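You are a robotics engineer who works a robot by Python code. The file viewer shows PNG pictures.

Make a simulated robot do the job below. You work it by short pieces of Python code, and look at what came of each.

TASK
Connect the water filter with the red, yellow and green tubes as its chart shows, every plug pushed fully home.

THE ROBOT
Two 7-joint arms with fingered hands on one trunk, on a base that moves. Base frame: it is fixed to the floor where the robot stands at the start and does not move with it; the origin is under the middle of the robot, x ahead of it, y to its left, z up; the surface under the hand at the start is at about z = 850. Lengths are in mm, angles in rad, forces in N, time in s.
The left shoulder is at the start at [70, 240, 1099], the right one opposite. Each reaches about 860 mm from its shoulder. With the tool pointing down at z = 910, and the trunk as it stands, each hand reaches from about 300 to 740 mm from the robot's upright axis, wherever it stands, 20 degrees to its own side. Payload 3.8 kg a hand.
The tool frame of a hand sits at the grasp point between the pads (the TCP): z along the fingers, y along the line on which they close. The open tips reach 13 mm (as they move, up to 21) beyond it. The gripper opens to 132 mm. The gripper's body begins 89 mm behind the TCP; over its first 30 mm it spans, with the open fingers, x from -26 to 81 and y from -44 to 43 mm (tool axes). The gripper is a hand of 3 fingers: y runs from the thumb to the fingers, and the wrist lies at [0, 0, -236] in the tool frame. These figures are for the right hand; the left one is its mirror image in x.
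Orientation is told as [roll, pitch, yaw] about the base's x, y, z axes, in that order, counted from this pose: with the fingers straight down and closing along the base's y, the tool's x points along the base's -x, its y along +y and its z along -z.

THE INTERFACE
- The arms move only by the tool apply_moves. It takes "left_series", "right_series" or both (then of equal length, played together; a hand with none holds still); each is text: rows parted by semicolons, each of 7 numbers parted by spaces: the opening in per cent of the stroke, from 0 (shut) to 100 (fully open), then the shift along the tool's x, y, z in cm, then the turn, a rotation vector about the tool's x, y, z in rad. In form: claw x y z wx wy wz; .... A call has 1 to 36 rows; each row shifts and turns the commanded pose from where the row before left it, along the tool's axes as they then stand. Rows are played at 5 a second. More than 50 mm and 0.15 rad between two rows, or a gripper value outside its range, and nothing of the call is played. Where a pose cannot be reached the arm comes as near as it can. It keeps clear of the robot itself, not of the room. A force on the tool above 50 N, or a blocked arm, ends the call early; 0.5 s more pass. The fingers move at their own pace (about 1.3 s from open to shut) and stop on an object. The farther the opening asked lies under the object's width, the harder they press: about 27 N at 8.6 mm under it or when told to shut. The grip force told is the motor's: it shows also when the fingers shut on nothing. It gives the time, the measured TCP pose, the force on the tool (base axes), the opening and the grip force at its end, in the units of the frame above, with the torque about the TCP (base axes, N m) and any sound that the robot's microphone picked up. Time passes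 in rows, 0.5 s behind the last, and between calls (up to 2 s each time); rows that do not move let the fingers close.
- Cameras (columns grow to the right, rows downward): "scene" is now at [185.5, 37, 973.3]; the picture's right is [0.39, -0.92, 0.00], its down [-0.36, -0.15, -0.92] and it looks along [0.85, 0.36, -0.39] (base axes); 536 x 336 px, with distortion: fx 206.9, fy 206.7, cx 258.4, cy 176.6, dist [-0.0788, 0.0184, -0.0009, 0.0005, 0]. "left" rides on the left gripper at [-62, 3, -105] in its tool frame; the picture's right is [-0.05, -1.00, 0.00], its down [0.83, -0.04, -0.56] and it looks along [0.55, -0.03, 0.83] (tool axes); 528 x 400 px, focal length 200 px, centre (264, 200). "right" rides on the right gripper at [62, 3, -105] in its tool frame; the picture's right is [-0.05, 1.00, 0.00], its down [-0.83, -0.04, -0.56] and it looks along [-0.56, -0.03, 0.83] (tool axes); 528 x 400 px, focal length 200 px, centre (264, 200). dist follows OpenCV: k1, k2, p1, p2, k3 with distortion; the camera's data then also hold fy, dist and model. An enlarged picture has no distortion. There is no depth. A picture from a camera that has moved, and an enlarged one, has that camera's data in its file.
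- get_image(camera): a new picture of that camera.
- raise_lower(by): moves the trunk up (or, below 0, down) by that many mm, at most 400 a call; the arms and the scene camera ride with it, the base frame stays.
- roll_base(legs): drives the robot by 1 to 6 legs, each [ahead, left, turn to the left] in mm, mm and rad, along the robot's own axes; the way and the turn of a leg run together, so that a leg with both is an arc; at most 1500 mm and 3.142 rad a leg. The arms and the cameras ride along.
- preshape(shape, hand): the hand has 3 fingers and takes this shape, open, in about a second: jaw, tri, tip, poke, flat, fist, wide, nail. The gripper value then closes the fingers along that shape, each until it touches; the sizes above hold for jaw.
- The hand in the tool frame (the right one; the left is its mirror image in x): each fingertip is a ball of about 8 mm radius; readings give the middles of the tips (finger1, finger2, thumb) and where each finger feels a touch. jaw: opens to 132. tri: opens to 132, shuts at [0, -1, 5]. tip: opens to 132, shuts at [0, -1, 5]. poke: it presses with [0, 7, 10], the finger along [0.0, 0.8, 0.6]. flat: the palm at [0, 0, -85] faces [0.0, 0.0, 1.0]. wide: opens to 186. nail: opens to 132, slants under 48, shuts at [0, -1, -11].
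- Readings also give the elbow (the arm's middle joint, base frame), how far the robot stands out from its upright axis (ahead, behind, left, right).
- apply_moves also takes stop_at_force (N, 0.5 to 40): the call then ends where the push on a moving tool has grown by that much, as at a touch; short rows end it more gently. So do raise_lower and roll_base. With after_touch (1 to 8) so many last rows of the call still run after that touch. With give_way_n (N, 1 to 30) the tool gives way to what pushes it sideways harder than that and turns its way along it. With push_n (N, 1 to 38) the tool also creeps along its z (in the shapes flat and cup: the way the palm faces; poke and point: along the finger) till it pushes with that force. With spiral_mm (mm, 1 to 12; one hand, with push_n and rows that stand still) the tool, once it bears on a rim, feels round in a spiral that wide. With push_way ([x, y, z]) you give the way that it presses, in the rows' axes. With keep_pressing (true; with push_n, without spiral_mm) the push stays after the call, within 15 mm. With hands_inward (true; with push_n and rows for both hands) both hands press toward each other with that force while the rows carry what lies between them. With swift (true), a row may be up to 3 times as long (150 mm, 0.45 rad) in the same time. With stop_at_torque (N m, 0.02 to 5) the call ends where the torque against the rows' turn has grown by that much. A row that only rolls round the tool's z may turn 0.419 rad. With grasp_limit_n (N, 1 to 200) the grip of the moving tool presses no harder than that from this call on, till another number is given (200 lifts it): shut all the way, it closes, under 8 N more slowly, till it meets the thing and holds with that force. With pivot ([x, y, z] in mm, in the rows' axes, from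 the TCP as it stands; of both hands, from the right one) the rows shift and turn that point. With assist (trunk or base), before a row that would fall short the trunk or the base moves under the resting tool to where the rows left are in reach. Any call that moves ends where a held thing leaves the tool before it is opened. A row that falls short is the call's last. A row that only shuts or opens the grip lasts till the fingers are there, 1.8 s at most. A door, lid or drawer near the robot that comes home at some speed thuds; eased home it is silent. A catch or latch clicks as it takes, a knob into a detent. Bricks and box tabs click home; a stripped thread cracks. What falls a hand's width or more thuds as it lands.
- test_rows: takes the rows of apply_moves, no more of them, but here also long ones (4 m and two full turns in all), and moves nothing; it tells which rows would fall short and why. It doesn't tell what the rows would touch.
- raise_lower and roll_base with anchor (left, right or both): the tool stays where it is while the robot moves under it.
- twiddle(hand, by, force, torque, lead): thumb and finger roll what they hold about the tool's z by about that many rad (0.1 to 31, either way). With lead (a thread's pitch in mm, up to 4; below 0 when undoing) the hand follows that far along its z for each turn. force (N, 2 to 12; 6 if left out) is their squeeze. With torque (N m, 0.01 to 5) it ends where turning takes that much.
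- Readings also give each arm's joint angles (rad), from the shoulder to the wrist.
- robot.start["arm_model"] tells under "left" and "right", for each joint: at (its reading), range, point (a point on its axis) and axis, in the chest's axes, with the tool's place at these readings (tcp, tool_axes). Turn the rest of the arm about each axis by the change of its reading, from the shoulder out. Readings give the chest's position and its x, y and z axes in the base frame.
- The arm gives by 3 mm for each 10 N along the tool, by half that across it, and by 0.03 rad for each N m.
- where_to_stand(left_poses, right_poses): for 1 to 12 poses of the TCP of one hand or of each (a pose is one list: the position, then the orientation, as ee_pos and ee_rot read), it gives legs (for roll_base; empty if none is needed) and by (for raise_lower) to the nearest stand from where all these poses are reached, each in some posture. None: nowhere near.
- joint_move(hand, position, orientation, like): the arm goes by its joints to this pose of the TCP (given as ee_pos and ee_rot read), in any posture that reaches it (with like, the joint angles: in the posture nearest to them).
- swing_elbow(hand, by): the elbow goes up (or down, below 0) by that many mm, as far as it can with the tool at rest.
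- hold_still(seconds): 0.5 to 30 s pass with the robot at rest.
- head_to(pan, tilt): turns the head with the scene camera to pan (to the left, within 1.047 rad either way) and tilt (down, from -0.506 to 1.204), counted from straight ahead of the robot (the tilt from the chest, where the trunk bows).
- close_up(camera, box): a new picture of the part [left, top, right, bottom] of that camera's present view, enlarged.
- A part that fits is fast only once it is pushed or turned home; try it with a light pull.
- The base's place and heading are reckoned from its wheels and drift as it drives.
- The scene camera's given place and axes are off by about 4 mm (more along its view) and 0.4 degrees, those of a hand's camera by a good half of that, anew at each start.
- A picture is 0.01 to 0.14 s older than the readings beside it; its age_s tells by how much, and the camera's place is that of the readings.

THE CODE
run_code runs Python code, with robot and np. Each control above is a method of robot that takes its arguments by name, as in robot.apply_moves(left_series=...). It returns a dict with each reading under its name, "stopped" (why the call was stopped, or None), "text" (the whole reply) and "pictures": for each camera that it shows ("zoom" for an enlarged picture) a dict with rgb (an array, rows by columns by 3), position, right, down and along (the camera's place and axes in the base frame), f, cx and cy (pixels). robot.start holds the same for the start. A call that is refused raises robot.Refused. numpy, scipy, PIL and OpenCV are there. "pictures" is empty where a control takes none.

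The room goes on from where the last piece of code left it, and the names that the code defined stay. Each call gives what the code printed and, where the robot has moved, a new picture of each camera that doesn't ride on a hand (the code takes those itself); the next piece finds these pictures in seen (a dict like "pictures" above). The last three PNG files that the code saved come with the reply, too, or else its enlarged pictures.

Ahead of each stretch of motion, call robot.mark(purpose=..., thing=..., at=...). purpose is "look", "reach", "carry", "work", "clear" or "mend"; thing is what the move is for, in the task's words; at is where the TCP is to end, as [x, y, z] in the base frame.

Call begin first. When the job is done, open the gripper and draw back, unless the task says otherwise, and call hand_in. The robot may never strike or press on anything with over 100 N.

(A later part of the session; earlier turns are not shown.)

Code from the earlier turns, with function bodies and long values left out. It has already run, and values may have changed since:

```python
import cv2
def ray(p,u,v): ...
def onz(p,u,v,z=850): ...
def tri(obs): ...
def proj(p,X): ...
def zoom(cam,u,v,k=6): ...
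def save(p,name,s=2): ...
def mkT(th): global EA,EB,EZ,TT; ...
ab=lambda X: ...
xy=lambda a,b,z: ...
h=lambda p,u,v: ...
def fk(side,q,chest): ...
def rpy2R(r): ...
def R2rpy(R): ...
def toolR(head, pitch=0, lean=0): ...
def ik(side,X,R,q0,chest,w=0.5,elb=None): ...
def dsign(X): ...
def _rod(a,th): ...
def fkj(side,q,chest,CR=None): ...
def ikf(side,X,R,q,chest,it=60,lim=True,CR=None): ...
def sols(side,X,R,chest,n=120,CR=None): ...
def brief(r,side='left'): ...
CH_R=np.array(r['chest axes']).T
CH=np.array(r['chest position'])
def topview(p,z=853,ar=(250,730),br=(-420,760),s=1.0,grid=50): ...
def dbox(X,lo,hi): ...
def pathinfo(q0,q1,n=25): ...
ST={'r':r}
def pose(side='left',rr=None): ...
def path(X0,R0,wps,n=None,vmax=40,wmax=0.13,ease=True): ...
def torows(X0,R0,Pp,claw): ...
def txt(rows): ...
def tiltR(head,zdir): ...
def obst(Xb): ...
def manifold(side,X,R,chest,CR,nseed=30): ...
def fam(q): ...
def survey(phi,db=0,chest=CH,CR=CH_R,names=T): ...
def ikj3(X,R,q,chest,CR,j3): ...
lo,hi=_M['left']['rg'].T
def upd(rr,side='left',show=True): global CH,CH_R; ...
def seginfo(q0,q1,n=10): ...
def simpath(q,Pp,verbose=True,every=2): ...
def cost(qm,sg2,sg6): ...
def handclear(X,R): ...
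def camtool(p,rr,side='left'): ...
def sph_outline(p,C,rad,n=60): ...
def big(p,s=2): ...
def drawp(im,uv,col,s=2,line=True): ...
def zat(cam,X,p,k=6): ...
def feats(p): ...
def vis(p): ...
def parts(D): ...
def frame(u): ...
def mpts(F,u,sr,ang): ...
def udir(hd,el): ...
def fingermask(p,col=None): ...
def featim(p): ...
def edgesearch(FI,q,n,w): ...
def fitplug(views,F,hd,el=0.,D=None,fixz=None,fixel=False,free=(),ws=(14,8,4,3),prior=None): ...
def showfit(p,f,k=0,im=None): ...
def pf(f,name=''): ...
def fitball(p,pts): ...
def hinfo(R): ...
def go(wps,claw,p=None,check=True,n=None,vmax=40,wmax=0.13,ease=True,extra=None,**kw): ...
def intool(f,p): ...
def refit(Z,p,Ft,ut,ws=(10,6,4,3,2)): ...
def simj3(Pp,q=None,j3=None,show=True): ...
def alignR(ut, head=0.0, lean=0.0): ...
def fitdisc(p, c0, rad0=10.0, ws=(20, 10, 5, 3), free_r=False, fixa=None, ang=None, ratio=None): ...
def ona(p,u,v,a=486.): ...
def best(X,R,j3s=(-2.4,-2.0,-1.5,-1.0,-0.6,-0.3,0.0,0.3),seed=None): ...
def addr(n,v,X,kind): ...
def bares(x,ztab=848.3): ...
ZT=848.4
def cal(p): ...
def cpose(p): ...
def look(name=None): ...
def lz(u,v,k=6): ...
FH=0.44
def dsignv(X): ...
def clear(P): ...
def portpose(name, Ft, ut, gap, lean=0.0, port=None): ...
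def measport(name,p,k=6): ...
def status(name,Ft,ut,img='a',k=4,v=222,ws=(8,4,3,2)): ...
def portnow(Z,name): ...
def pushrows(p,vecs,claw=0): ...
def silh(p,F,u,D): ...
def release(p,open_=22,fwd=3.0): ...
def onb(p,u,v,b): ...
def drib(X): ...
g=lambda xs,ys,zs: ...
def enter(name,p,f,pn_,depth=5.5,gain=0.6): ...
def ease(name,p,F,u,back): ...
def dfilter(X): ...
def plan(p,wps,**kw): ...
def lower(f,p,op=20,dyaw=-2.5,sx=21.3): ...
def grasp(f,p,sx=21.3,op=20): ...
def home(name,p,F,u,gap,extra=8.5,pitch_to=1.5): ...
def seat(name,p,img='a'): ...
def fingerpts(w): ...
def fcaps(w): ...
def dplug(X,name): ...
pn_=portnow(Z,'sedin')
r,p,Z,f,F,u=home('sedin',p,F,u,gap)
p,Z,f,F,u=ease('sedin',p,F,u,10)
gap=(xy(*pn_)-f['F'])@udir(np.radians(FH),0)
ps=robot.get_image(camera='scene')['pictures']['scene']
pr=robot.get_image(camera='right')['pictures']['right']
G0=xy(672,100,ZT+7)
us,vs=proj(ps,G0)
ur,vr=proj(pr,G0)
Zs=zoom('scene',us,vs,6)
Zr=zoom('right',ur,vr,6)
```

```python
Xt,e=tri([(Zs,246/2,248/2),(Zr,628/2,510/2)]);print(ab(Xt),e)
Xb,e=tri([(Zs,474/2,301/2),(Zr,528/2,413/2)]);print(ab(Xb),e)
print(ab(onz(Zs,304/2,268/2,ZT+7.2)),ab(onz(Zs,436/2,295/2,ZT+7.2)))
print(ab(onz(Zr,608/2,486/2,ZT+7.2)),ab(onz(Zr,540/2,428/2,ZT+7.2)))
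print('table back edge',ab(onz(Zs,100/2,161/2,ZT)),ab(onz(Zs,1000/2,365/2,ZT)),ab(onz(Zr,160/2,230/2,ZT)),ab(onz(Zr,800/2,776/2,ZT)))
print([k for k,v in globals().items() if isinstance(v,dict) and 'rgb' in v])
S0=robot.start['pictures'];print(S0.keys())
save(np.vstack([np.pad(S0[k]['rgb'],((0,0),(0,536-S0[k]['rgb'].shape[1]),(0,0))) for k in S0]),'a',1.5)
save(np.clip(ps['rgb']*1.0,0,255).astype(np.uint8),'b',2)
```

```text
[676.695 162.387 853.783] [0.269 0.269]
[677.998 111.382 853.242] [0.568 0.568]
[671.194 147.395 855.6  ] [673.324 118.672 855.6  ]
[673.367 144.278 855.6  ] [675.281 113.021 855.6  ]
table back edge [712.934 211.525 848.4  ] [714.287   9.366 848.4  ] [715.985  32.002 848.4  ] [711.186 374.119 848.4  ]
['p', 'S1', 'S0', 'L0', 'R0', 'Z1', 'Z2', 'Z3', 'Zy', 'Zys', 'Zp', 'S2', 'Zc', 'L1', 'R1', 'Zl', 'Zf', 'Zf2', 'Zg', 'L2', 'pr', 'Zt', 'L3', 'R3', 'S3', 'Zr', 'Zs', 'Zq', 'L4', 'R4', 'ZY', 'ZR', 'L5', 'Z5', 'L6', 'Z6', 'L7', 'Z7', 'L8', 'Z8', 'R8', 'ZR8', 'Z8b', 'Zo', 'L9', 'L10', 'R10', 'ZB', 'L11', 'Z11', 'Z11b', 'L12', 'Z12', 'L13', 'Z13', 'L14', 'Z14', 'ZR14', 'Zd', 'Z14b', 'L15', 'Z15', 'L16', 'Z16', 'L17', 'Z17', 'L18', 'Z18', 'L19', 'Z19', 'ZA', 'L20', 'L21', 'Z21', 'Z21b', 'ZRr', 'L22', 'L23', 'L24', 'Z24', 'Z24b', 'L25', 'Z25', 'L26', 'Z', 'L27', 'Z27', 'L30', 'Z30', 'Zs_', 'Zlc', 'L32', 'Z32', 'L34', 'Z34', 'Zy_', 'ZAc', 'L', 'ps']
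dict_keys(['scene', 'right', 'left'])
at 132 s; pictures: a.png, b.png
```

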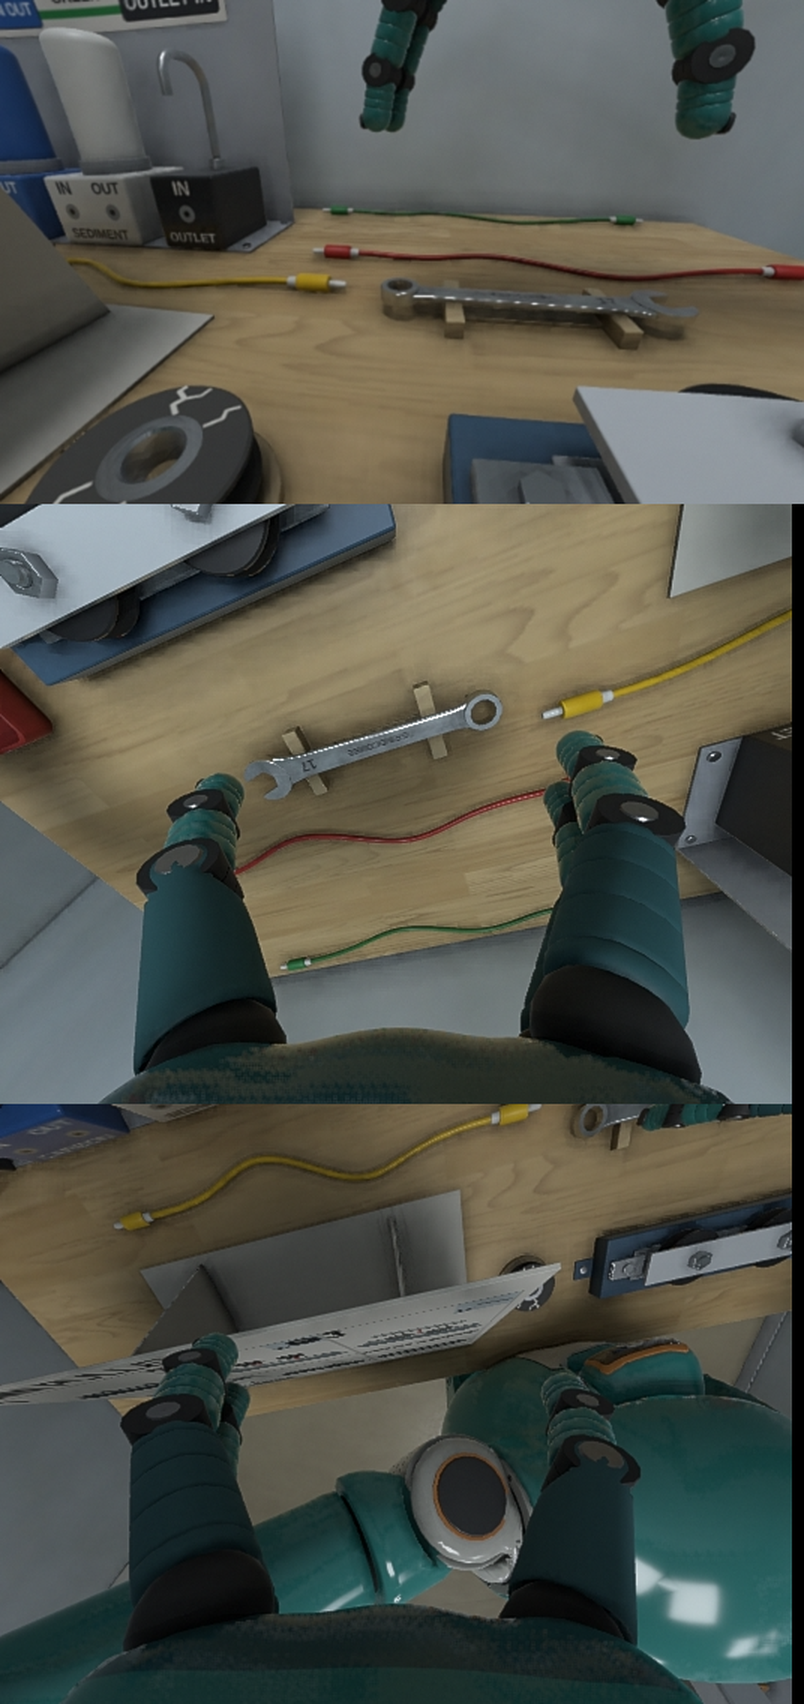

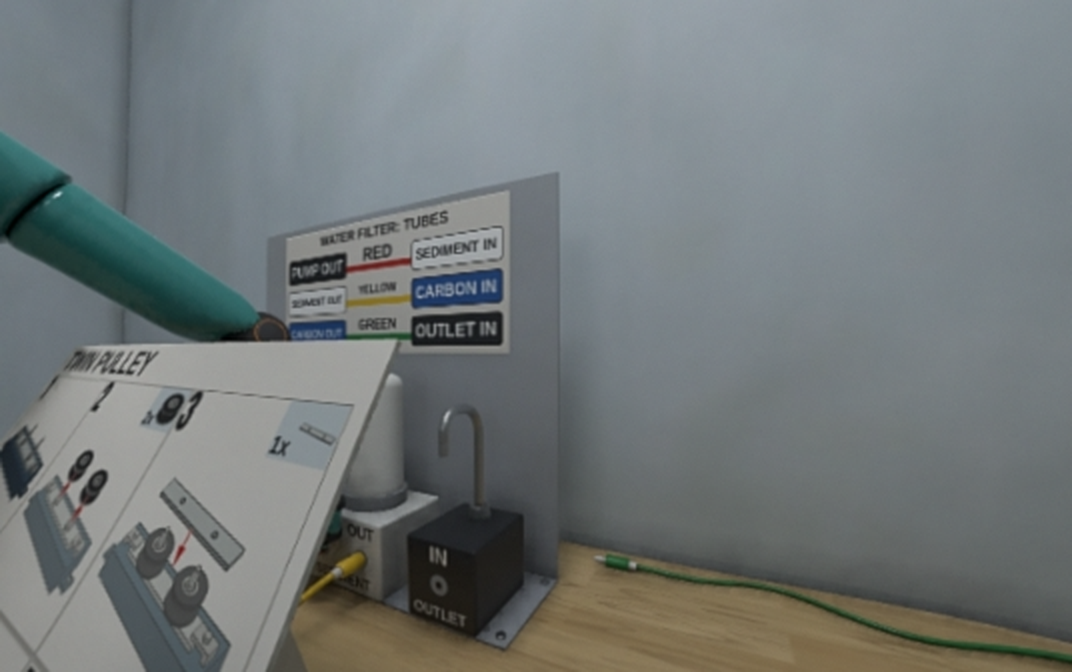

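```python
R0p=S0['right'];im=R0p['rgb'][200:360,0:160].astype(float);im=np.clip((im-im.mean())*3+128,0,255).astype(np.uint8);save(im,'a',6)
for uv in ((0,307),(33,277),(67,247)):print(ab(onz(R0p,*uv,0)))
print(ab(R0p['position']))
ims=[]
for k in ['S1','S2','S3','R1','R3','R4']:
    im=globals()[k]['rgb'];ims.append(np.pad(im,((0,400-im.shape[0]),(0,536-im.shape[1]),(0,0))))
save(np.vstack([np.hstack(ims[:3]),np.hstack(ims[3:])]),'b',1)
ims=[]
for k in ['L1','L2','L3','L4','L9','L10','L20','L22','L23']:
    im=globals()[k]['rgb'];ims.append(np.clip(im*1.5,0,255).astype(np.uint8))
save(np.vstack([np.hstack(ims[:3]),np.hstack(ims[3:6]),np.hstack(ims[6:])]),'c',1)
```

```text
[ 1406.78  -3240.938     0.   ]
[ 1140.885 -2464.273     0.   ]
[  940.587 -1864.707     0.   ]
[ 307.884  -42.55  1092.9  ]
at 132 s; pictures: a.png, b.png, c.png
```

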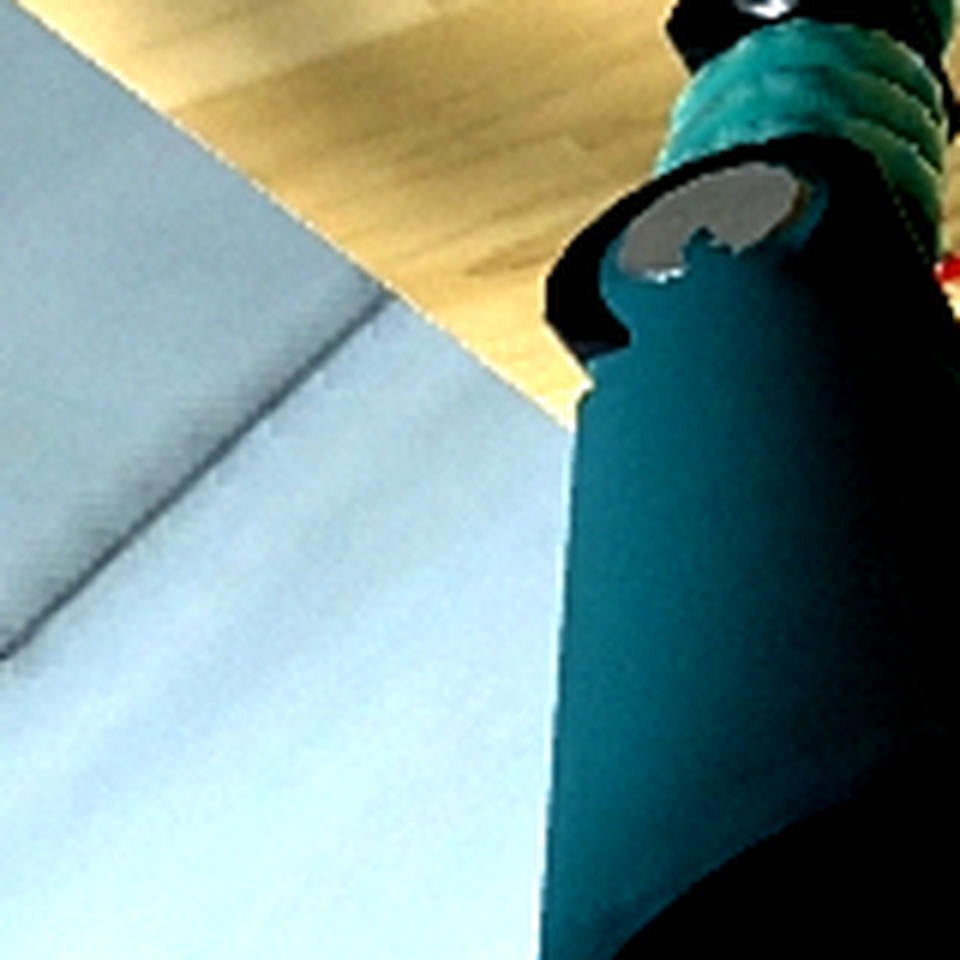

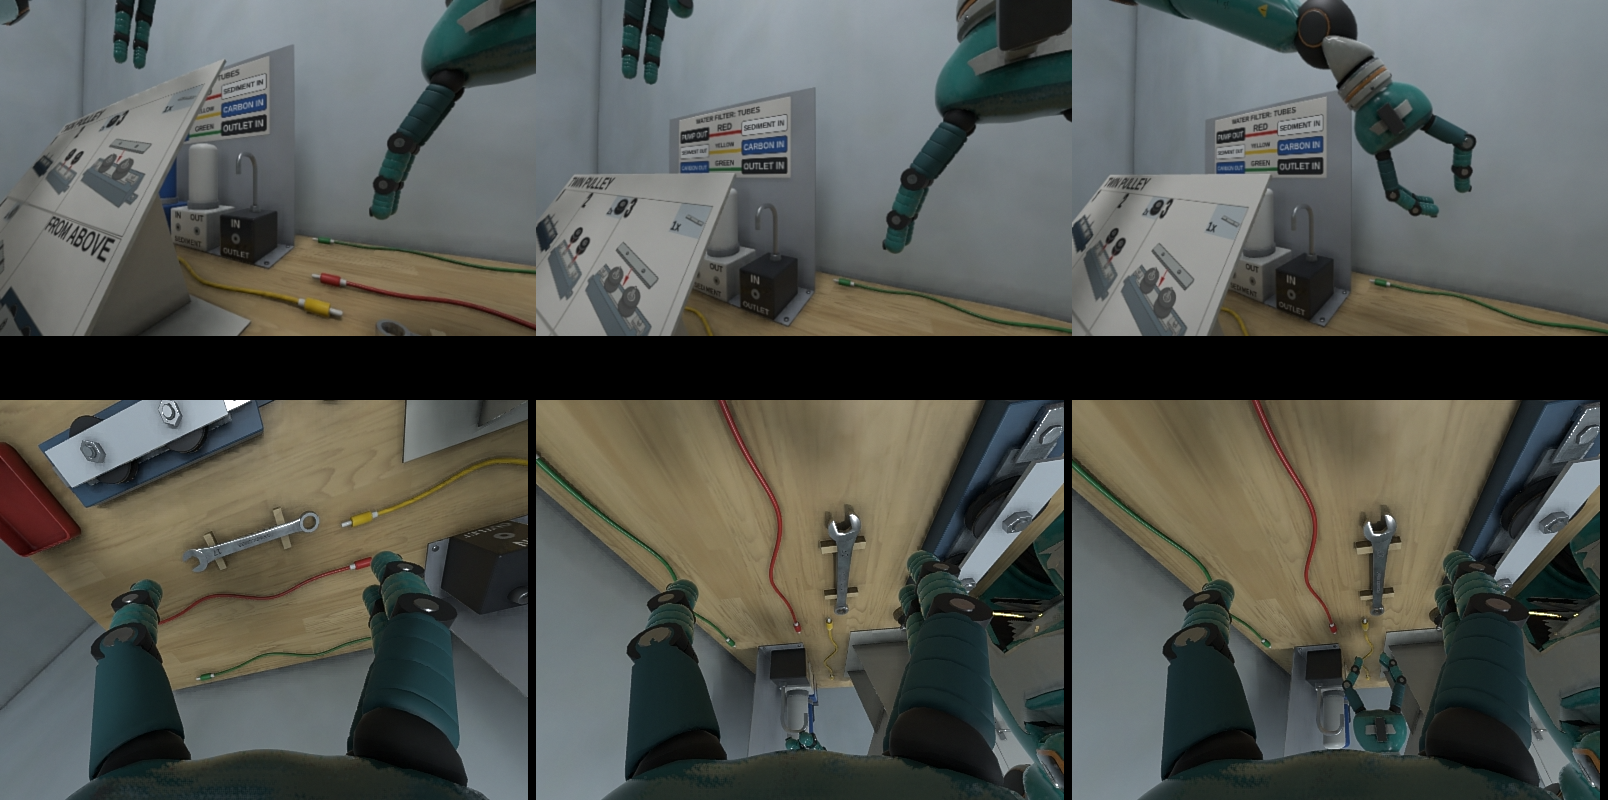

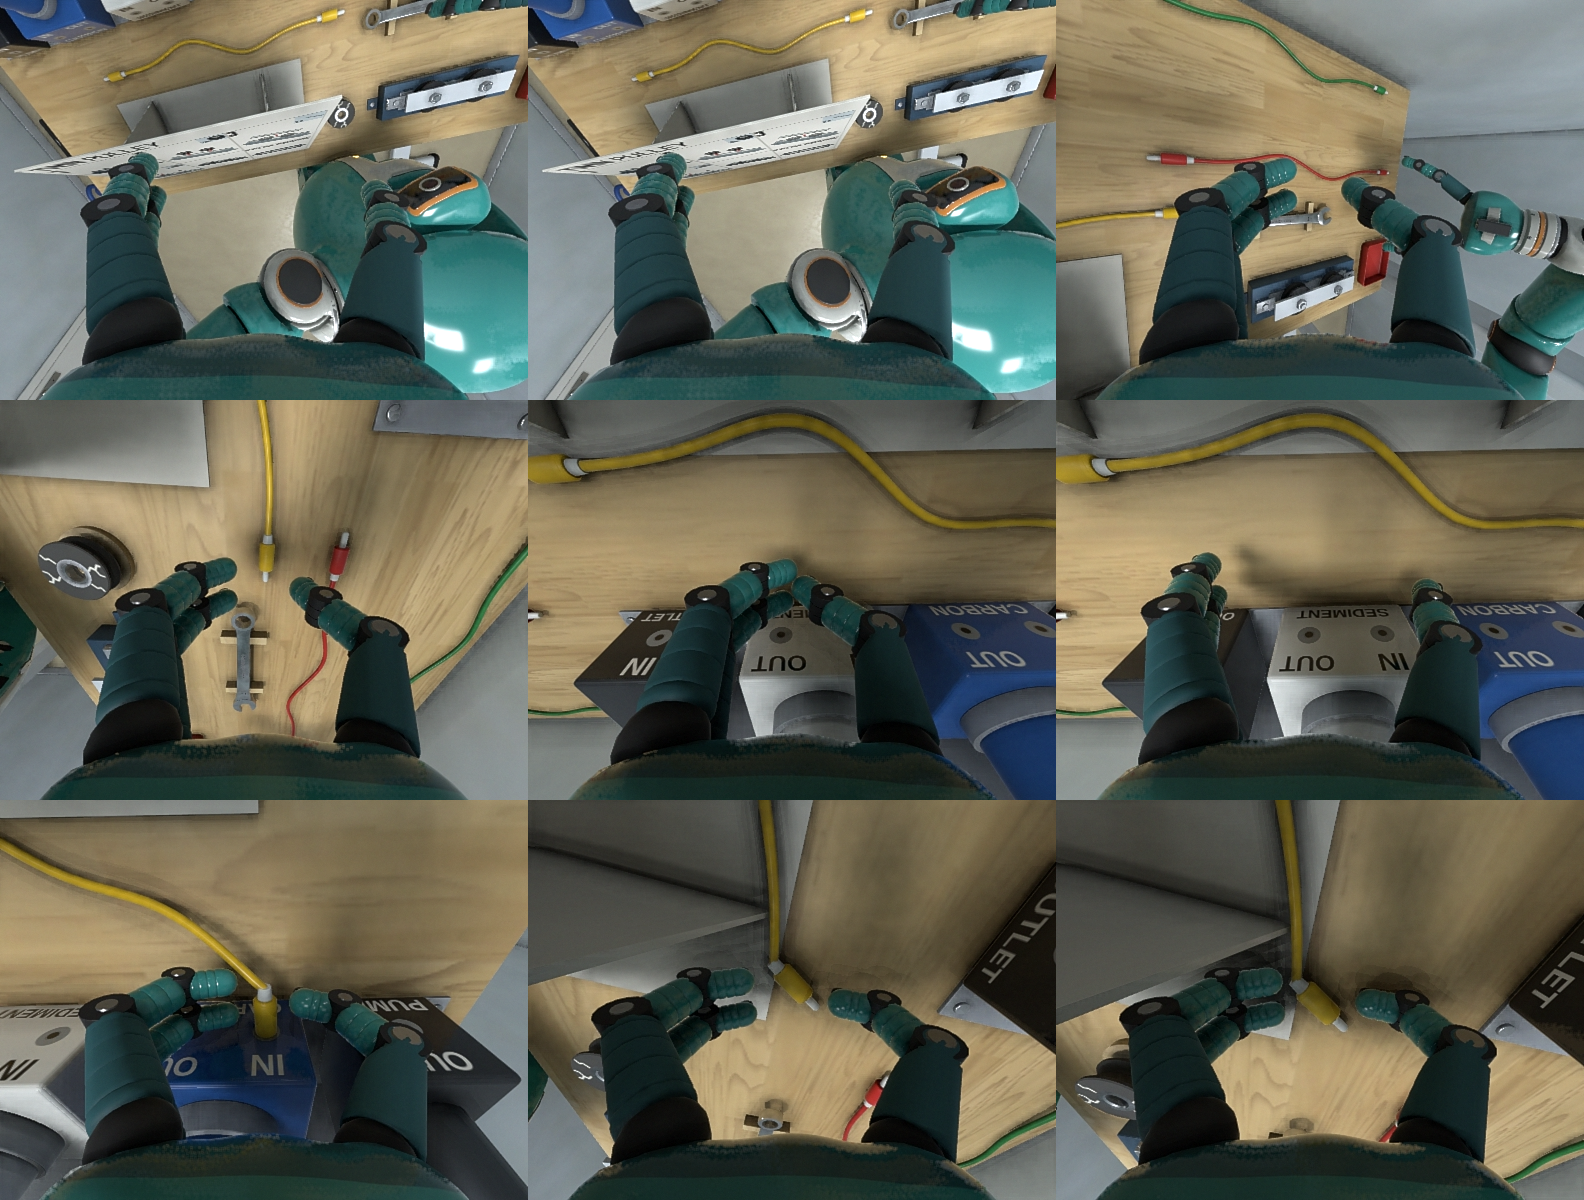

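```python
from scipy.ndimage import map_coordinates,gaussian_filter
def cornerbear(P,a0,b0,zs=np.arange(100,1600,20),span=6):
    o=ab(P['position']);d=np.hypot(a0-o[0],b0-o[1]);t0=np.arctan2(b0-o[1],a0-o[0]);ts=t0+np.radians(np.arange(-span,span,0.03))
    A=o[0]+d*np.cos(ts);B=o[1]+d*np.sin(ts);X=np.stack([np.stack([A,B,np.full_like(A,z)],1) for z in zs])@TT
    uv=proj(P,X.reshape(-1,3)).reshape(len(zs),len(ts),2);fr=((X-P['position'])@P['along'])>50
    im=P['rgb'].astype(float);H_,W_=im.shape[:2]
    ok=fr&(uv[...,0]>1)&(uv[...,0]<W_-2)&(uv[...,1]>1)&(uv[...,1]<H_-2)
    V=np.stack([map_coordinates(im[...,c],[uv[...,1],uv[...,0]],order=1) for c in range(3)],-1);V[~ok]=0
    return ts,V,o
names=['R0','R1','L3','L4','L5','L6','L22','L23','L24','L25','L26','L30','L32','L34']
out=[];BE={}
for k in names:
    ts,V,o=cornerbear(globals()[k],730,-1270);BE[k]=(ts,V,o)
    im=np.clip(V*1.6,0,255).astype(np.uint8)[::-1].copy();im=cv2.resize(im,(400,150));cv2.putText(im,k+' %d %d'%(o[0],o[1]),(3,14),0,0.5,(255,255,0),1);out.append(im)
out+= [np.zeros_like(out[0])]*(15-len(out))
save(np.vstack([np.hstack(out[i*3:i*3+3]) for i in range(5)]),'a',1)
```

```text
at 132 s; pictures: a.png
```

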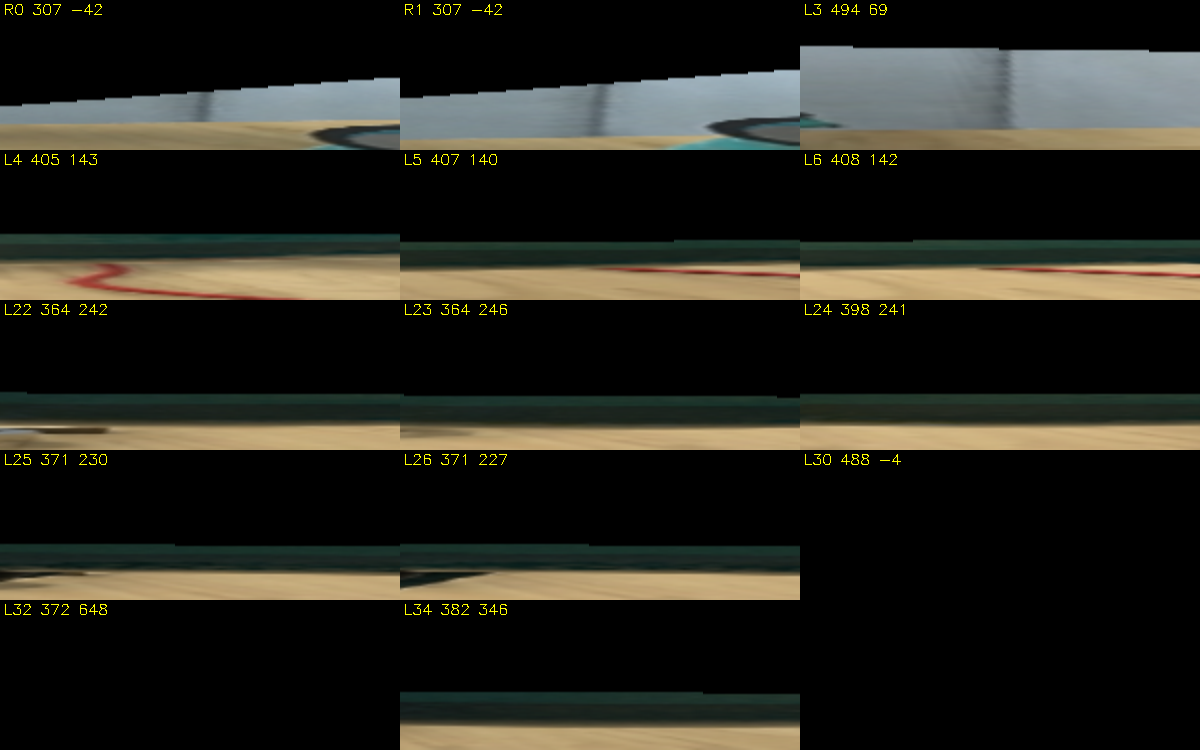

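```python
def wallimg(P,a0,bs,zs):
    B,Z_=np.meshgrid(bs,zs);X=np.stack([np.full_like(B,a0),B,Z_],-1)@TT
    uv=proj(P,X.reshape(-1,3)).reshape(*B.shape,2);im=P['rgb'].astype(float).mean(2)
    ok=(uv[...,0]>1)&(uv[...,0]<im.shape[1]-2)&(uv[...,1]>1)&(uv[...,1]<im.shape[0]-2)
    return map_coordinates(im,[uv[...,1],uv[...,0]],order=1,mode='nearest'),ok
bs=np.arange(-120,200,2.);zs=np.arange(870,1130,2.)
C=xy(733,40,1000)
print(proj(ps,C),proj(pr,C))
def avgzoom(cam,u,v,k,n=4):
    L_=[zoom(cam,u,v,k) for i in range(n)];P=dict(L_[0]);P['rgb']=np.mean([l['rgb'] for l in L_],0);return P
Ws=avgzoom('scene',*proj(ps,C),2.2);Wr=avgzoom('right',100,290,2.6)
A,oa=wallimg(Ws,733,bs,zs);B,ob=wallimg(Wr,733,bs,zs)
def hp(A):
    A=np.log(A+1);return gaussian_filter(A,2)-gaussian_filter(A,14)
sh=lambda A,o:np.clip(128+hp(A)*6000,0,255)[::-1,::-1]*o[::-1,::-1]
save(np.repeat(np.hstack([sh(A,oa),sh(B,ob)])[...,None],3,2).astype(np.uint8),'a',4)
save(Wr['rgb'].astype(np.uint8),'b',1)
```

```text
[352.848 221.082] [129.987 298.738]
at 132 s; pictures: a.png, b.png
```

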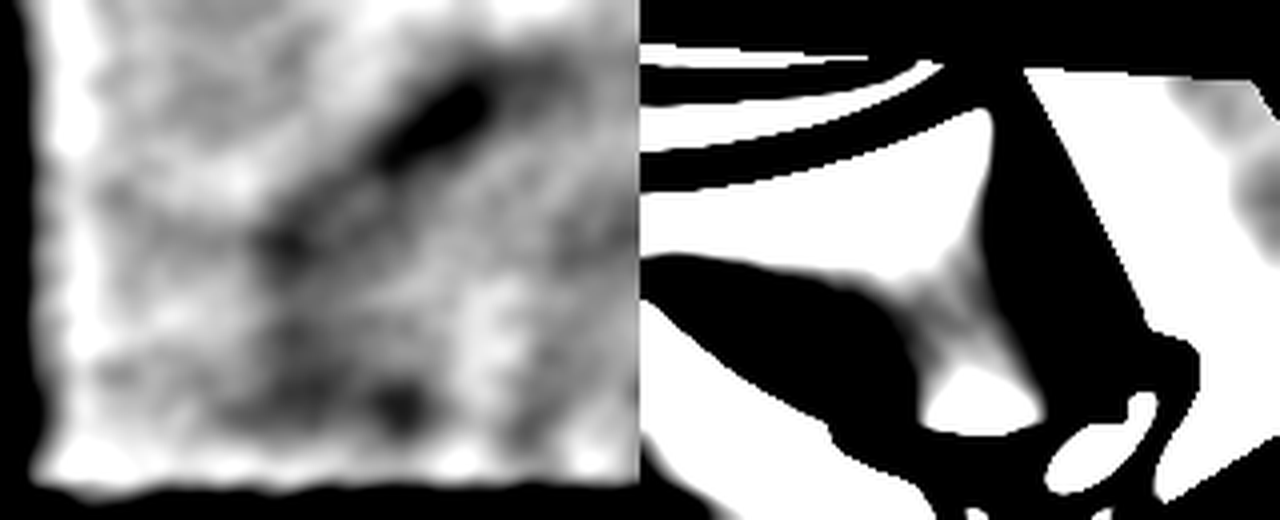

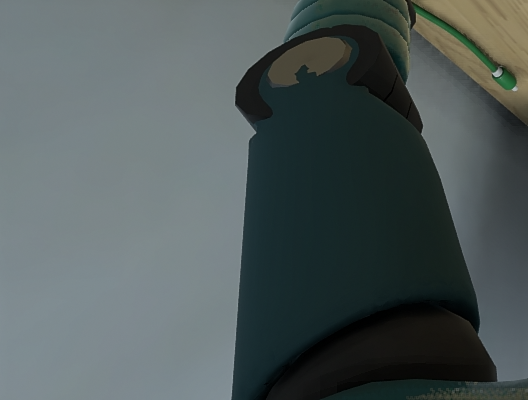

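```python
bs=np.arange(-290,-40,2.);zs=np.arange(880,1150,2.)
C=xy(733,-160,1010);print(proj(ps,C),proj(pr,C))
Ws=avgzoom('scene',430,205,1.9)
def wallimg(P,a0,bs,zs):
    B,Z_=np.meshgrid(bs,zs);X=np.stack([np.full_like(B,a0),B,Z_],-1)@TT
    uv=proj(P,X.reshape(-1,3)).reshape(*B.shape,2);im=P['rgb'].astype(float)
    m=(im[...,0]>0.78*im[...,1])&(im[...,0]<1.03*im[...,2])&(im.mean(2)>55);m=cv2.erode(cv2.morphologyEx(m.astype(np.uint8),cv2.MORPH_OPEN,np.ones((9,9),np.uint8)),np.ones((11,11),np.uint8))
    ok=(uv[...,0]>1)&(uv[...,0]<im.shape[1]-2)&(uv[...,1]>1)&(uv[...,1]<im.shape[0]-2)&(map_coordinates(m,[uv[...,1],uv[...,0]],order=0)>0)
    return map_coordinates(gaussian_filter(im.mean(2),1),[uv[...,1],uv[...,0]],order=1,mode='nearest'),ok
def hp(A,o,s1=2,s2=10):
    A=np.log(A+1);o=o.astype(float);yy,xx=np.mgrid[:A.shape[0],:A.shape[1]]/50.
    M=np.stack([xx**i*yy**j for i in range(4) for j in range(4-i)],-1);c=np.linalg.lstsq(M[o>0],A[o>0],rcond=None)[0];A=A-M@c
    return gaussian_filter(A*o,s1)/(gaussian_filter(o,s1)+1e-6)-gaussian_filter(A*o,s2)/(gaussian_filter(o,s2)+1e-6)
res=[]
for a0 in range(700,800,4):
    A,oa=wallimg(Ws,a0,bs,zs);B,ob=wallimg(Wr,a0,bs,zs);o=oa&ob
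    a_,b_=hp(A,o)[o],hp(B,o)[o];res.append((a0,round(np.corrcoef(a_,b_)[0,1],2),o.sum()))
print(res)
a0=max(res,key=lambda t:t[1])[0];A,oa=wallimg(Ws,a0,bs,zs);B,ob=wallimg(Wr,a0,bs,zs);o=oa&ob
sh=lambda A,o:np.clip(128+hp(A,o)*12000,0,255)[::-1,::-1]*o[::-1,::-1]
save(np.repeat(np.hstack([sh(A,o),sh(B,o)])[...,None],3,2).astype(np.uint8),'a',4)
```

```text
[454.352 223.995] [ -2.887 272.871]
[(700, np.float64(0.08), np.int64(3869)), (704, np.float64(0.11), np.int64(3971)), (708, np.float64(0.13), np.int64(4062)), (712, np.float64(0.17), np.int64(4137)), (716, np.float64(0.23), np.int64(4223)), (720, np.float64(0.31), np.int64(4286)), (724, np.float64(0.42), np.int64(4342)), (728, np.float64(0.54), np.int64(4396)), (732, np.float64(0.63), np.int64(4433)), (736, np.float64(0.68), np.int64(4475)), (740, np.float64(0.64), np.int64(4501)), (744, np.float64(0.52), np.int64(4514)), (748, np.float64(0.34), np.int64(4519)), (752, np.float64(0.17), np.int64(4513)), (756, np.float64(0.04), np.int64(4505)), (760, np.float64(-0.06), np.int64(4472)), (764, np.float64(-0.11), np.int64(4441)), (768, np.float64(-0.14), np.int64(4401)), (772, np.float64(-0.14), np.int64(4346)), (776, np.float64(-0.12), np.int64(4283)), (780, np.float64(-0.08), np.int64(4219)), (784, np.float64(-0.05), np.int64(4138)), (788, np.float64(-0.02), np.int64(4037)), (792, np.float64(0.02), np.int64(3933)), (796, np.float64(0.07), np.int64(3828))]
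at 132 s; pictures: a.png
```

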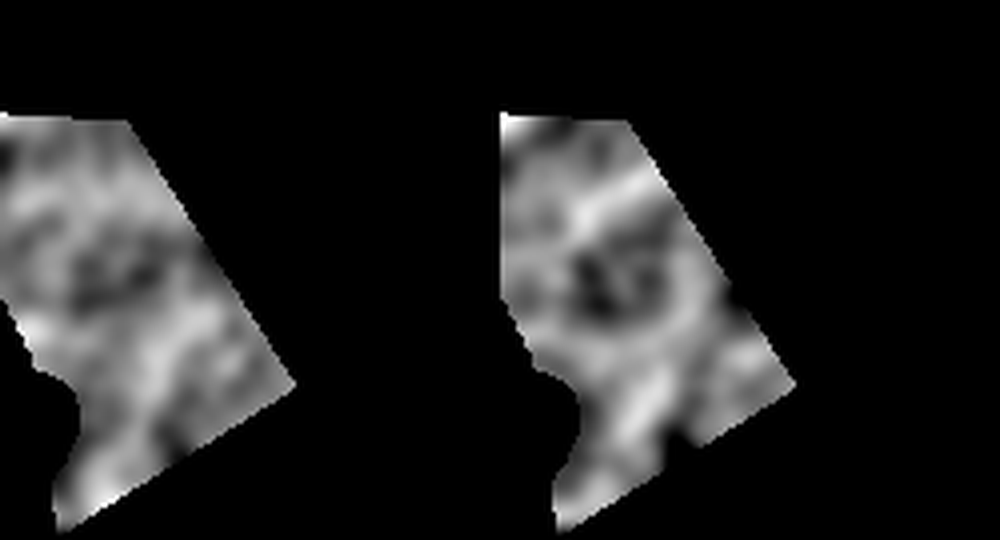

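```python
p=look();Zk=lz(150,200,4);save(np.clip(Zk['rgb']*1.5,0,255).astype(np.uint8),'a',1)
Zk2=lz(380,215,4);save(np.clip(Zk2['rgb']*1.5,0,255).astype(np.uint8),'b',1)
print(Zk['rgb'].shape,ST['r']['left_fingertips'],ST['r']['left_width'],ST['r']['left_joint angles'])
Zp1=zoom('scene',*proj(ps,xy(612,176,1080)),2.2);Zp2=zoom('right',*proj(pr,xy(612,176,980)),3)
i1=Zp1['rgb'].copy();i2=Zp2['rgb'].copy();ed=np.array([[612,176,z] for z in range(850,1320,20)])@TT
drawp(i1,proj(Zp1,ed),(255,0,0));drawp(i2,proj(Zp2,ed),(255,0,0))
save(np.hstack([np.pad(i1,((0,400-i1.shape[0]),(0,0),(0,0))),i2]),'c',1.5)
```

```text
(400, 528, 3) [[-12.0, 20.4, -11.2], [12.2, 21.2, -11.3], [0.6, -23.3, -11.4]] 25.1 [1.679, 1.906, -2.091, 1.737, 2.173, -0.927, -1.52]
at 132 s; pictures: a.png, b.png, c.png
```

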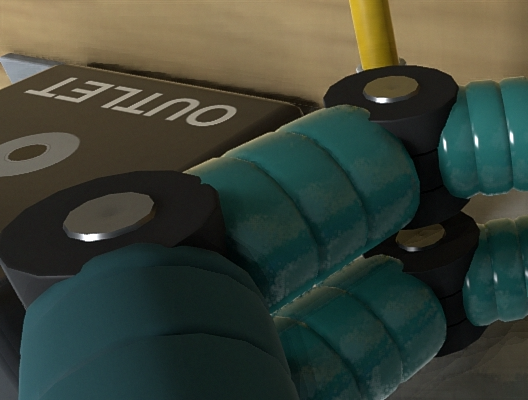

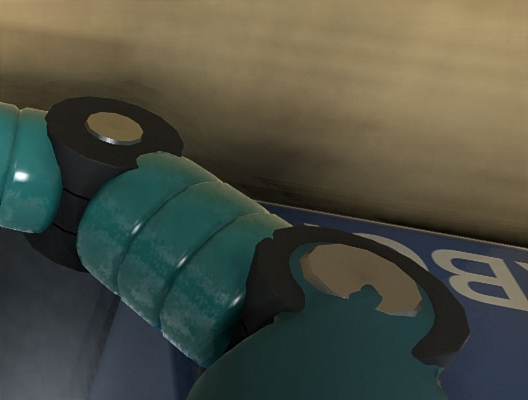

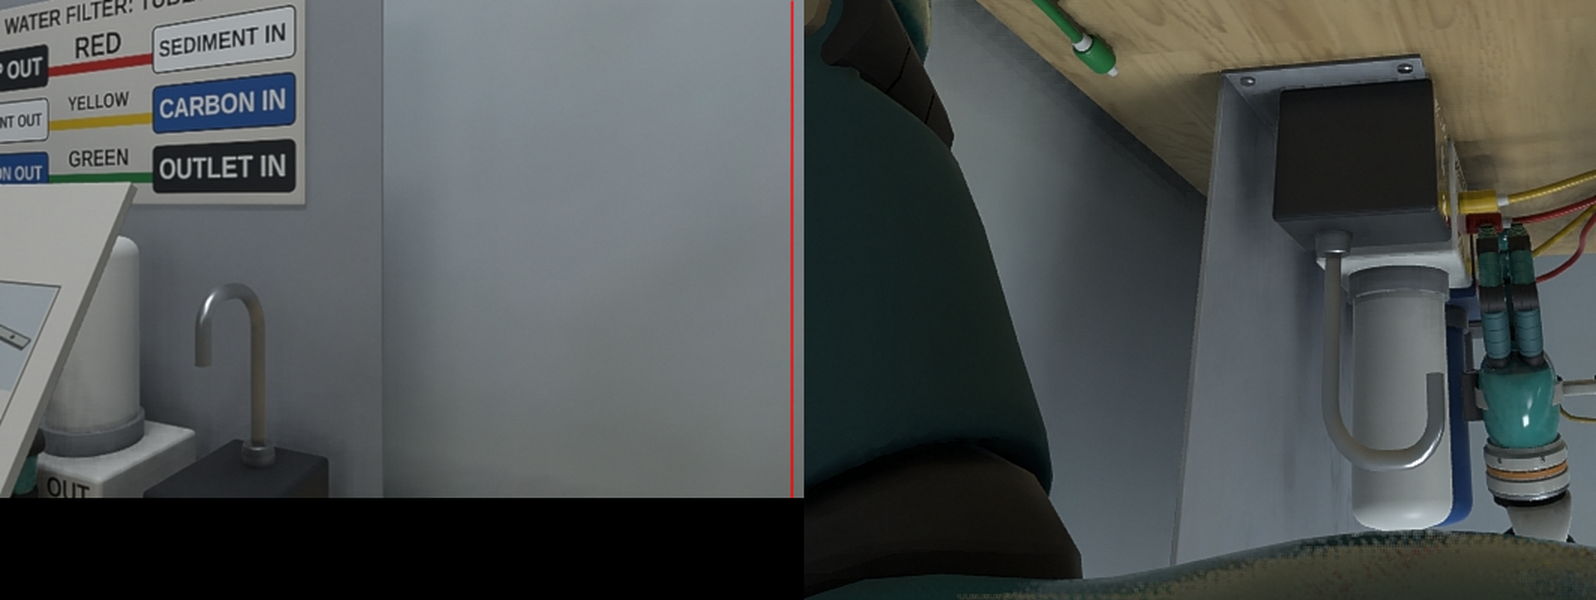

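```python
Xc,Rc=cpose(p)
def ontool(P,u,v,x):
    o,d=ray(P,u,v);o=Rc.T@(o-Xc);d=Rc.T@d;return (o+d*(x-o[0])/d[0]).round(1)
print('finger mid pin',ontool(Zk,108,215,-22.3),'rim',[ontool(Zk,*uv,-21.3) for uv in ((1,245),(10,218),(5,265),(220,205),(130,171))])
print('finger distal pin',ontool(Zk,390,87,-21.5),[ontool(Zk,*uv,-20.5) for uv in ((324,97),(458,92),(400,65))])
print('thumb mid pin',ontool(Zk2,360,278,-11.5),[ontool(Zk2,*uv,-10) for uv in ((468,325),(310,226))],'distal',ontool(Zk2,114,127,-9.5),[ontool(Zk2,*uv,-8.5) for uv in ((183,143),(100,97))])
def bear(P,u,v):
    o,d=ray(P,u,v);o=ab(o);d=ab(d);return o[:2],d[:2]/np.linalg.norm(d[:2])
def isect(l1,l2):
    t=np.linalg.solve(np.stack([l1[1],-l2[1]],1),l2[0]-l1[0]);return l1[0]+t[0]*l1[1]
print('edge',isect(bear(Zp1,255.3,150),bear(Zp2,244,373)),isect(bear(Zp1,255.3,300),bear(Zp2,277,60)),ab(onz(Zp2,278.7,48,ZT+3)))
```

```text
finger mid pin [-22.3  55.5 -50. ] rim [array([-21.3,  62.7, -53.6]), array([-21.3,  64.7, -49.7]), array([-21.3,  60.4, -56.2]), array([-21.3,  47.8, -46.3]), array([-21.3,  59.2, -41.2])]
finger distal pin [-21.5  40.6 -20.5] [array([-20.5,  48.1, -22. ]), array([-20.5,  32.9, -19.1]), array([-20.5,  42.3, -12.1])]
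thumb mid pin [-11.5 -57.7 -48.5] [array([-10. , -66.6, -53.2]), array([-10. , -58.6, -38.4])] distal [ -9.5 -42.8 -17.9] [array([ -8.5, -51.9, -19.6]), array([ -8.5, -44.2,  -8.1])]
edge [617.103 187.376] [618.421 187.889] [613.31 174.78 851.4 ]
at 132 s; pictures: none, as the robot has not moved
```

```python
q0=np.array(ST['r']['left_joint angles']);print(lo.round(2),hi.round(2))
for pit in (0,4,7):
  for ln,aa in ((0,666),(-10,674)):
    for j3 in (-2.1,-2.4,-2.6,-2.8):
        X=xy(aa,124.7,ZT+1.5);R=toolR(92,pit,ln);q=q0.copy()
        for Xi,Ri in path(Xc,Rc,[(xy(420,250,950),toolR(50)),(xy(500,100,930),toolR(90)),(X,R)]):q,e,P=ikj3(Xi,Ri,q,CH,CH_R,j3)
        print(pit,ln,j3,'q',q.round(2),'e',round(e,1),'clear',clear(P).round(),'elbow',ab(P[3]).round(),'wrist',ab(P[5]).round(),'margin',np.minimum(q-lo,hi-q).min().round(2))
```

```text
[-1.15 -0.4  -2.57  0.03 -2.86 -2.01 -3.  ] [2.97 2.57 2.57 2.51 2.86 2.01 3.  ]
0 0 -2.1 q [ 1.69  0.72 -2.1   0.8   2.26 -1.1   0.52] e 0.0 clear [87. 28. 74.] elbow [ 414.  233. 1205.] wrist [ 666.  125. 1086.] margin 0.47
0 0 -2.4 q [ 1.78  0.65 -2.4   0.8   2.58 -1.02  0.42] e 0.0 clear [98. 34. 74.] elbow [ 413.  211. 1221.] wrist [ 666.  125. 1086.] margin 0.17
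0 0 -2.6 q [ 1.82  0.59 -2.6   0.8   2.81 -0.98  0.33] e 0.0 clear [103.  38.  74.] elbow [ 411.  193. 1228.] wrist [ 666.  125. 1086.] margin -0.03
0 0 -2.8 q [ 4.53  3.41 -2.8   0.26 -0.01 -1.52  0.2 ] e 15.7 clear [72. 44. 62.] elbow [ 370.  178. 1186.] wrist [ 649.  128. 1089.] margin -1.56
0 -10 -2.1 q [ 1.74  0.82 -2.1   1.07  2.02 -0.87  0.76] e 0.0 clear [103.  35.  59.] elbow [ 410.  260. 1228.] wrist [ 633.  123. 1083.] margin 0.47
0 -10 -2.4 q [ 1.85  0.73 -2.4   1.07  2.34 -0.75  0.64] e 0.0 clear [119.  41.  59.] elbow [ 410.  229. 1251.] wrist [ 633.  123. 1083.] margin 0.17
0 -10 -2.6 q [ 1.91  0.65 -2.6   1.07  2.61 -0.68  0.52] e 0.0 clear [127.  45.  59.] elbow [ 407.  205. 1261.] wrist [ 633.  123. 1083.] margin -0.03
0 -10 -2.8 q [ 4.31  3.49 -2.8   0.71 -0.06 -1.56  0.21] e 0.1 clear [ 1. 41. 59.] elbow [ 339.  175. 1065.] wrist [ 633.  123. 1083.] margin -1.34
4 0 -2.1 q [ 1.69  0.68 -2.1   0.76  2.21 -1.15  0.56] e 0.1 clear [84. 42. 75.] elbow [ 414.  220. 1201.] wrist [ 667.  108. 1086.] margin 0.47
4 0 -2.4 q [ 1.77  0.61 -2.4   0.76  2.52 -1.07  0.47] e 0.1 clear [95. 48. 75.] elbow [ 413.  199. 1216.] wrist [ 667.  108. 1086.] margin 0.17
4 0 -2.6 q [ 1.82  0.55 -2.6   0.76  2.74 -1.03  0.39] e 0.1 clear [99. 53. 75.] elbow [ 411.  182. 1222.] wrist [ 667.  108. 1086.] margin -0.03
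4 0 -2.8 q [ 4.67  3.38 -2.8  -0.03 -0.09 -1.38  0.25] e 15.4 clear [ 4. 35. 65.] elbow [ 355.  169. 1108.] wrist [ 648.  112. 1088.] margin -1.71
4 -10 -2.1 q [ 1.74  0.78 -2.1   1.04  1.97 -0.93  0.81] e 0.0 clear [101.  48.  74.] elbow [ 412.  247. 1225.] wrist [ 634.  107. 1082.] margin 0.47
4 -10 -2.4 q [ 1.85  0.69 -2.4   1.04  2.28 -0.81  0.71] e 0.0 clear [117.  54.  74.] elbow [ 410.  217. 1247.] wrist [ 634.  107. 1082.] margin 0.17
4 -10 -2.6 q [ 1.91  0.61 -2.6   1.04  2.53 -0.73  0.6 ] e 0.0 clear [124.  59.  74.] elbow [ 407.  193. 1258.] wrist [ 634.  107. 1082.] margin -0.03
4 -10 -2.8 q [ 4.34  3.51 -2.8   0.65 -0.14 -1.55  0.23] e 0.1 clear [ 1. 39. 74.] elbow [ 341.  166. 1072.] wrist [ 634.  107. 1082.] margin -1.37
7 0 -2.1 q [ 1.69  0.64 -2.1   0.73  2.17 -1.19  0.58] e 0.1 clear [81. 53. 75.] elbow [ 414.  209. 1197.] wrist [ 667.   96. 1085.] margin 0.47
7 0 -2.4 q [ 1.77  0.58 -2.4   0.72  2.48 -1.11  0.5 ] e 0.1 clear [91. 59. 75.] elbow [ 412.  189. 1211.] wrist [ 667.   96. 1085.] margin 0.17
7 0 -2.6 q [ 1.81  0.52 -2.6   0.72  2.7  -1.07  0.43] e 0.1 clear [95. 63. 75.] elbow [ 410.  174. 1216.] wrist [ 667.   96. 1085.] margin -0.03
7 0 -2.8 q [ 4.77  3.37 -2.8  -0.23 -0.14 -1.3   0.29] e 16.1 clear [11. 36. 64.] elbow [ 357.  163. 1117.] wrist [ 647.  100. 1087.] margin -1.8
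7 -10 -2.1 q [ 1.74  0.75 -2.1   1.02  1.94 -0.98  0.84] e 0.0 clear [99. 58. 79.] elbow [ 413.  237. 1222.] wrist [ 634.   95. 1081.] margin 0.47
7 -10 -2.4 q [ 1.85  0.66 -2.4   1.01  2.24 -0.85  0.75] e 0.0 clear [114.  64.  79.] elbow [ 410.  208. 1244.] wrist [ 634.   95. 1081.] margin 0.17
7 -10 -2.6 q [ 1.91  0.58 -2.6   1.01  2.49 -0.78  0.65] e 0.0 clear [122.  70.  79.] elbow [ 407.  184. 1254.] wrist [ 634.   95. 1081.] margin -0.03
7 -10 -2.8 q [ 4.37  3.52 -2.8   0.6  -0.2  -1.54  0.26] e 0.0 clear [ 3. 37. 79.] elbow [ 342.  160. 1080.] wrist [ 634.   95. 1081.] margin -1.41
at 132 s; pictures: none, as the robot has not moved
```

```python
P=fkj('left',q0,CH,CH_R)[0];E,W=P[3],P[5];d=(E-W)/np.linalg.norm(E-W)
Zf=zoom('scene',*proj(ps,W+90*d),3);im=cv2.resize(Zf['rgb'],None,fx=2,fy=2,interpolation=cv2.INTER_CUBIC);im=np.clip(im*1.3,0,255).astype(np.uint8)
vw=W-Zf['position'];nn=np.cross(d,vw);nn/=np.linalg.norm(nn)
for rr,col in ((0,(255,255,0)),(30,(255,0,0)),(-30,(255,0,0)),(40,(255,0,255)),(-40,(255,0,255))):
    drawp(im,proj(Zf,np.array([W+s*d+rr*nn for s in range(0,260,10)])),col)
save(im,'a',1)
wps=[(xy(440,399,914),toolR(0,0,-12)),(xy(412,350,934),toolR(22,0,-3)),(xy(406,240,934),toolR(62,2,0)),(xy(430,125,930),toolR(86,5,0)),(xy(520,98,915),toolR(92,7,-4))]
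q,mc=plan(p,wps,vmax=40,wmax=0.13)
Pp=path(Xc,Rc,wps,vmax=40,wmax=0.13)
print([min(dplug(X+fcaps(25)@R.T,n_).min() for n_ in ('sedout',)).round() for X,R in Pp])
print([np.min([dfilter(X+fcaps(25)@R.T).min()-9,drib(X+fcaps(25)@R.T).min()-9]).round() for X,R in Pp])
```

```text
17 rows; rib 29.0 filter [12. 25. 32. 38. 45. 51. 49. 42. 29. 20. 29. 54. 73. 79. 85. 89. 92.]
sim: end q [ 1.99  0.98 -2.09  1.74  1.81 -1.06  1.29] err 0.0 clear [161.  75.  80.] hand 35 margin 0.24
[np.float64(29.0), np.float64(36.0), np.float64(38.0), np.float64(39.0), np.float64(41.0), np.float64(45.0), np.float64(53.0), np.float64(64.0), np.float64(78.0), np.float64(95.0), np.float64(122.0), np.float64(162.0), np.float64(193.0), np.float64(203.0), np.float64(212.0), np.float64(221.0), np.float64(227.0)]
[np.float64(14.0), np.float64(22.0), np.float64(29.0), np.float64(37.0), np.float64(40.0), np.float64(40.0), np.float64(39.0), np.float64(29.0), np.float64(19.0), np.float64(18.0), np.float64(27.0), np.float64(35.0), np.float64(63.0), np.float64(67.0), np.float64(75.0), np.float64(82.0), np.float64(86.0)]
at 132 s; pictures: a.png
```

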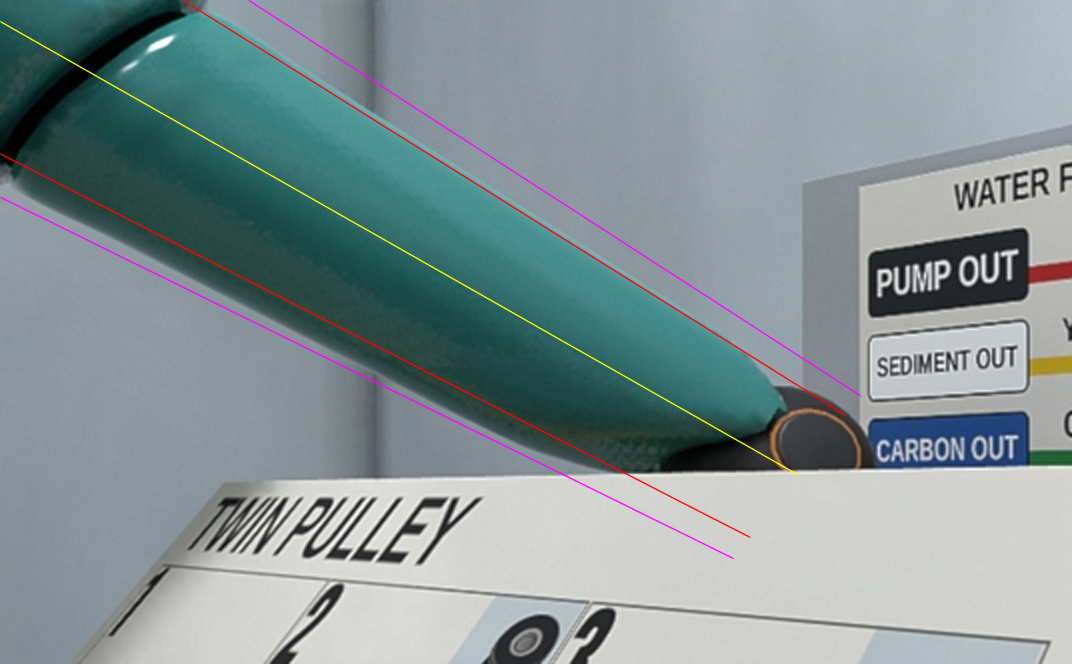

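```python
robot.mark(purpose='reach',thing='green tube, first plug',at=[float(v) for v in xy(664,125,ZT+2)])
r=go(wps,lambda n:np.r_[[20]*(n-4),[16]*4],p,vmax=40,wmax=0.13)
p=look();save(p['rgb'],'a',2)
Zg=lz(*proj(p,xy(675,135,856)),5);fg=fitplug([Zg],xy(675,146,855.6),np.radians(92),ws=(14,8,5,3,2));pf(fg);save(showfit(Zg,fg),'b',1)
print(ab(cpose(p)[0]),hinfo(cpose(p)[1]))
```

```text
t 135.6 stop None | pos [522.1  98.  918.4] rot [0.071, 0.121, -1.254] F [-1.2  0.2  0.5] T [0.01, -0.04, 0.03] w 20.8 g 0.0
   q [1.822, 1.045, -1.834, 1.737, 1.688, -1.222, 1.316] elb [ 392.  312. 1273.] chest [-14.5, -0.0, 1180.0] tips [[-11.3, 19.1, -10.5], [11.7, 17.7, -10.7], [-0.2, -20.2, -10.8]]
    ["left joints allow a turn about the tool's z of: [4.189, -1.92]"]
    clear [137. 139. 118.]
 front [678.91 153.58 850.91] hd 116.85 el 24.62 res 0.37 [58]
[521.325  98.342 916.8  ] head 92.74 pitch 6.85 lean(y up) 4.04
at 136 s; pictures: scene, a.png, b.png
```

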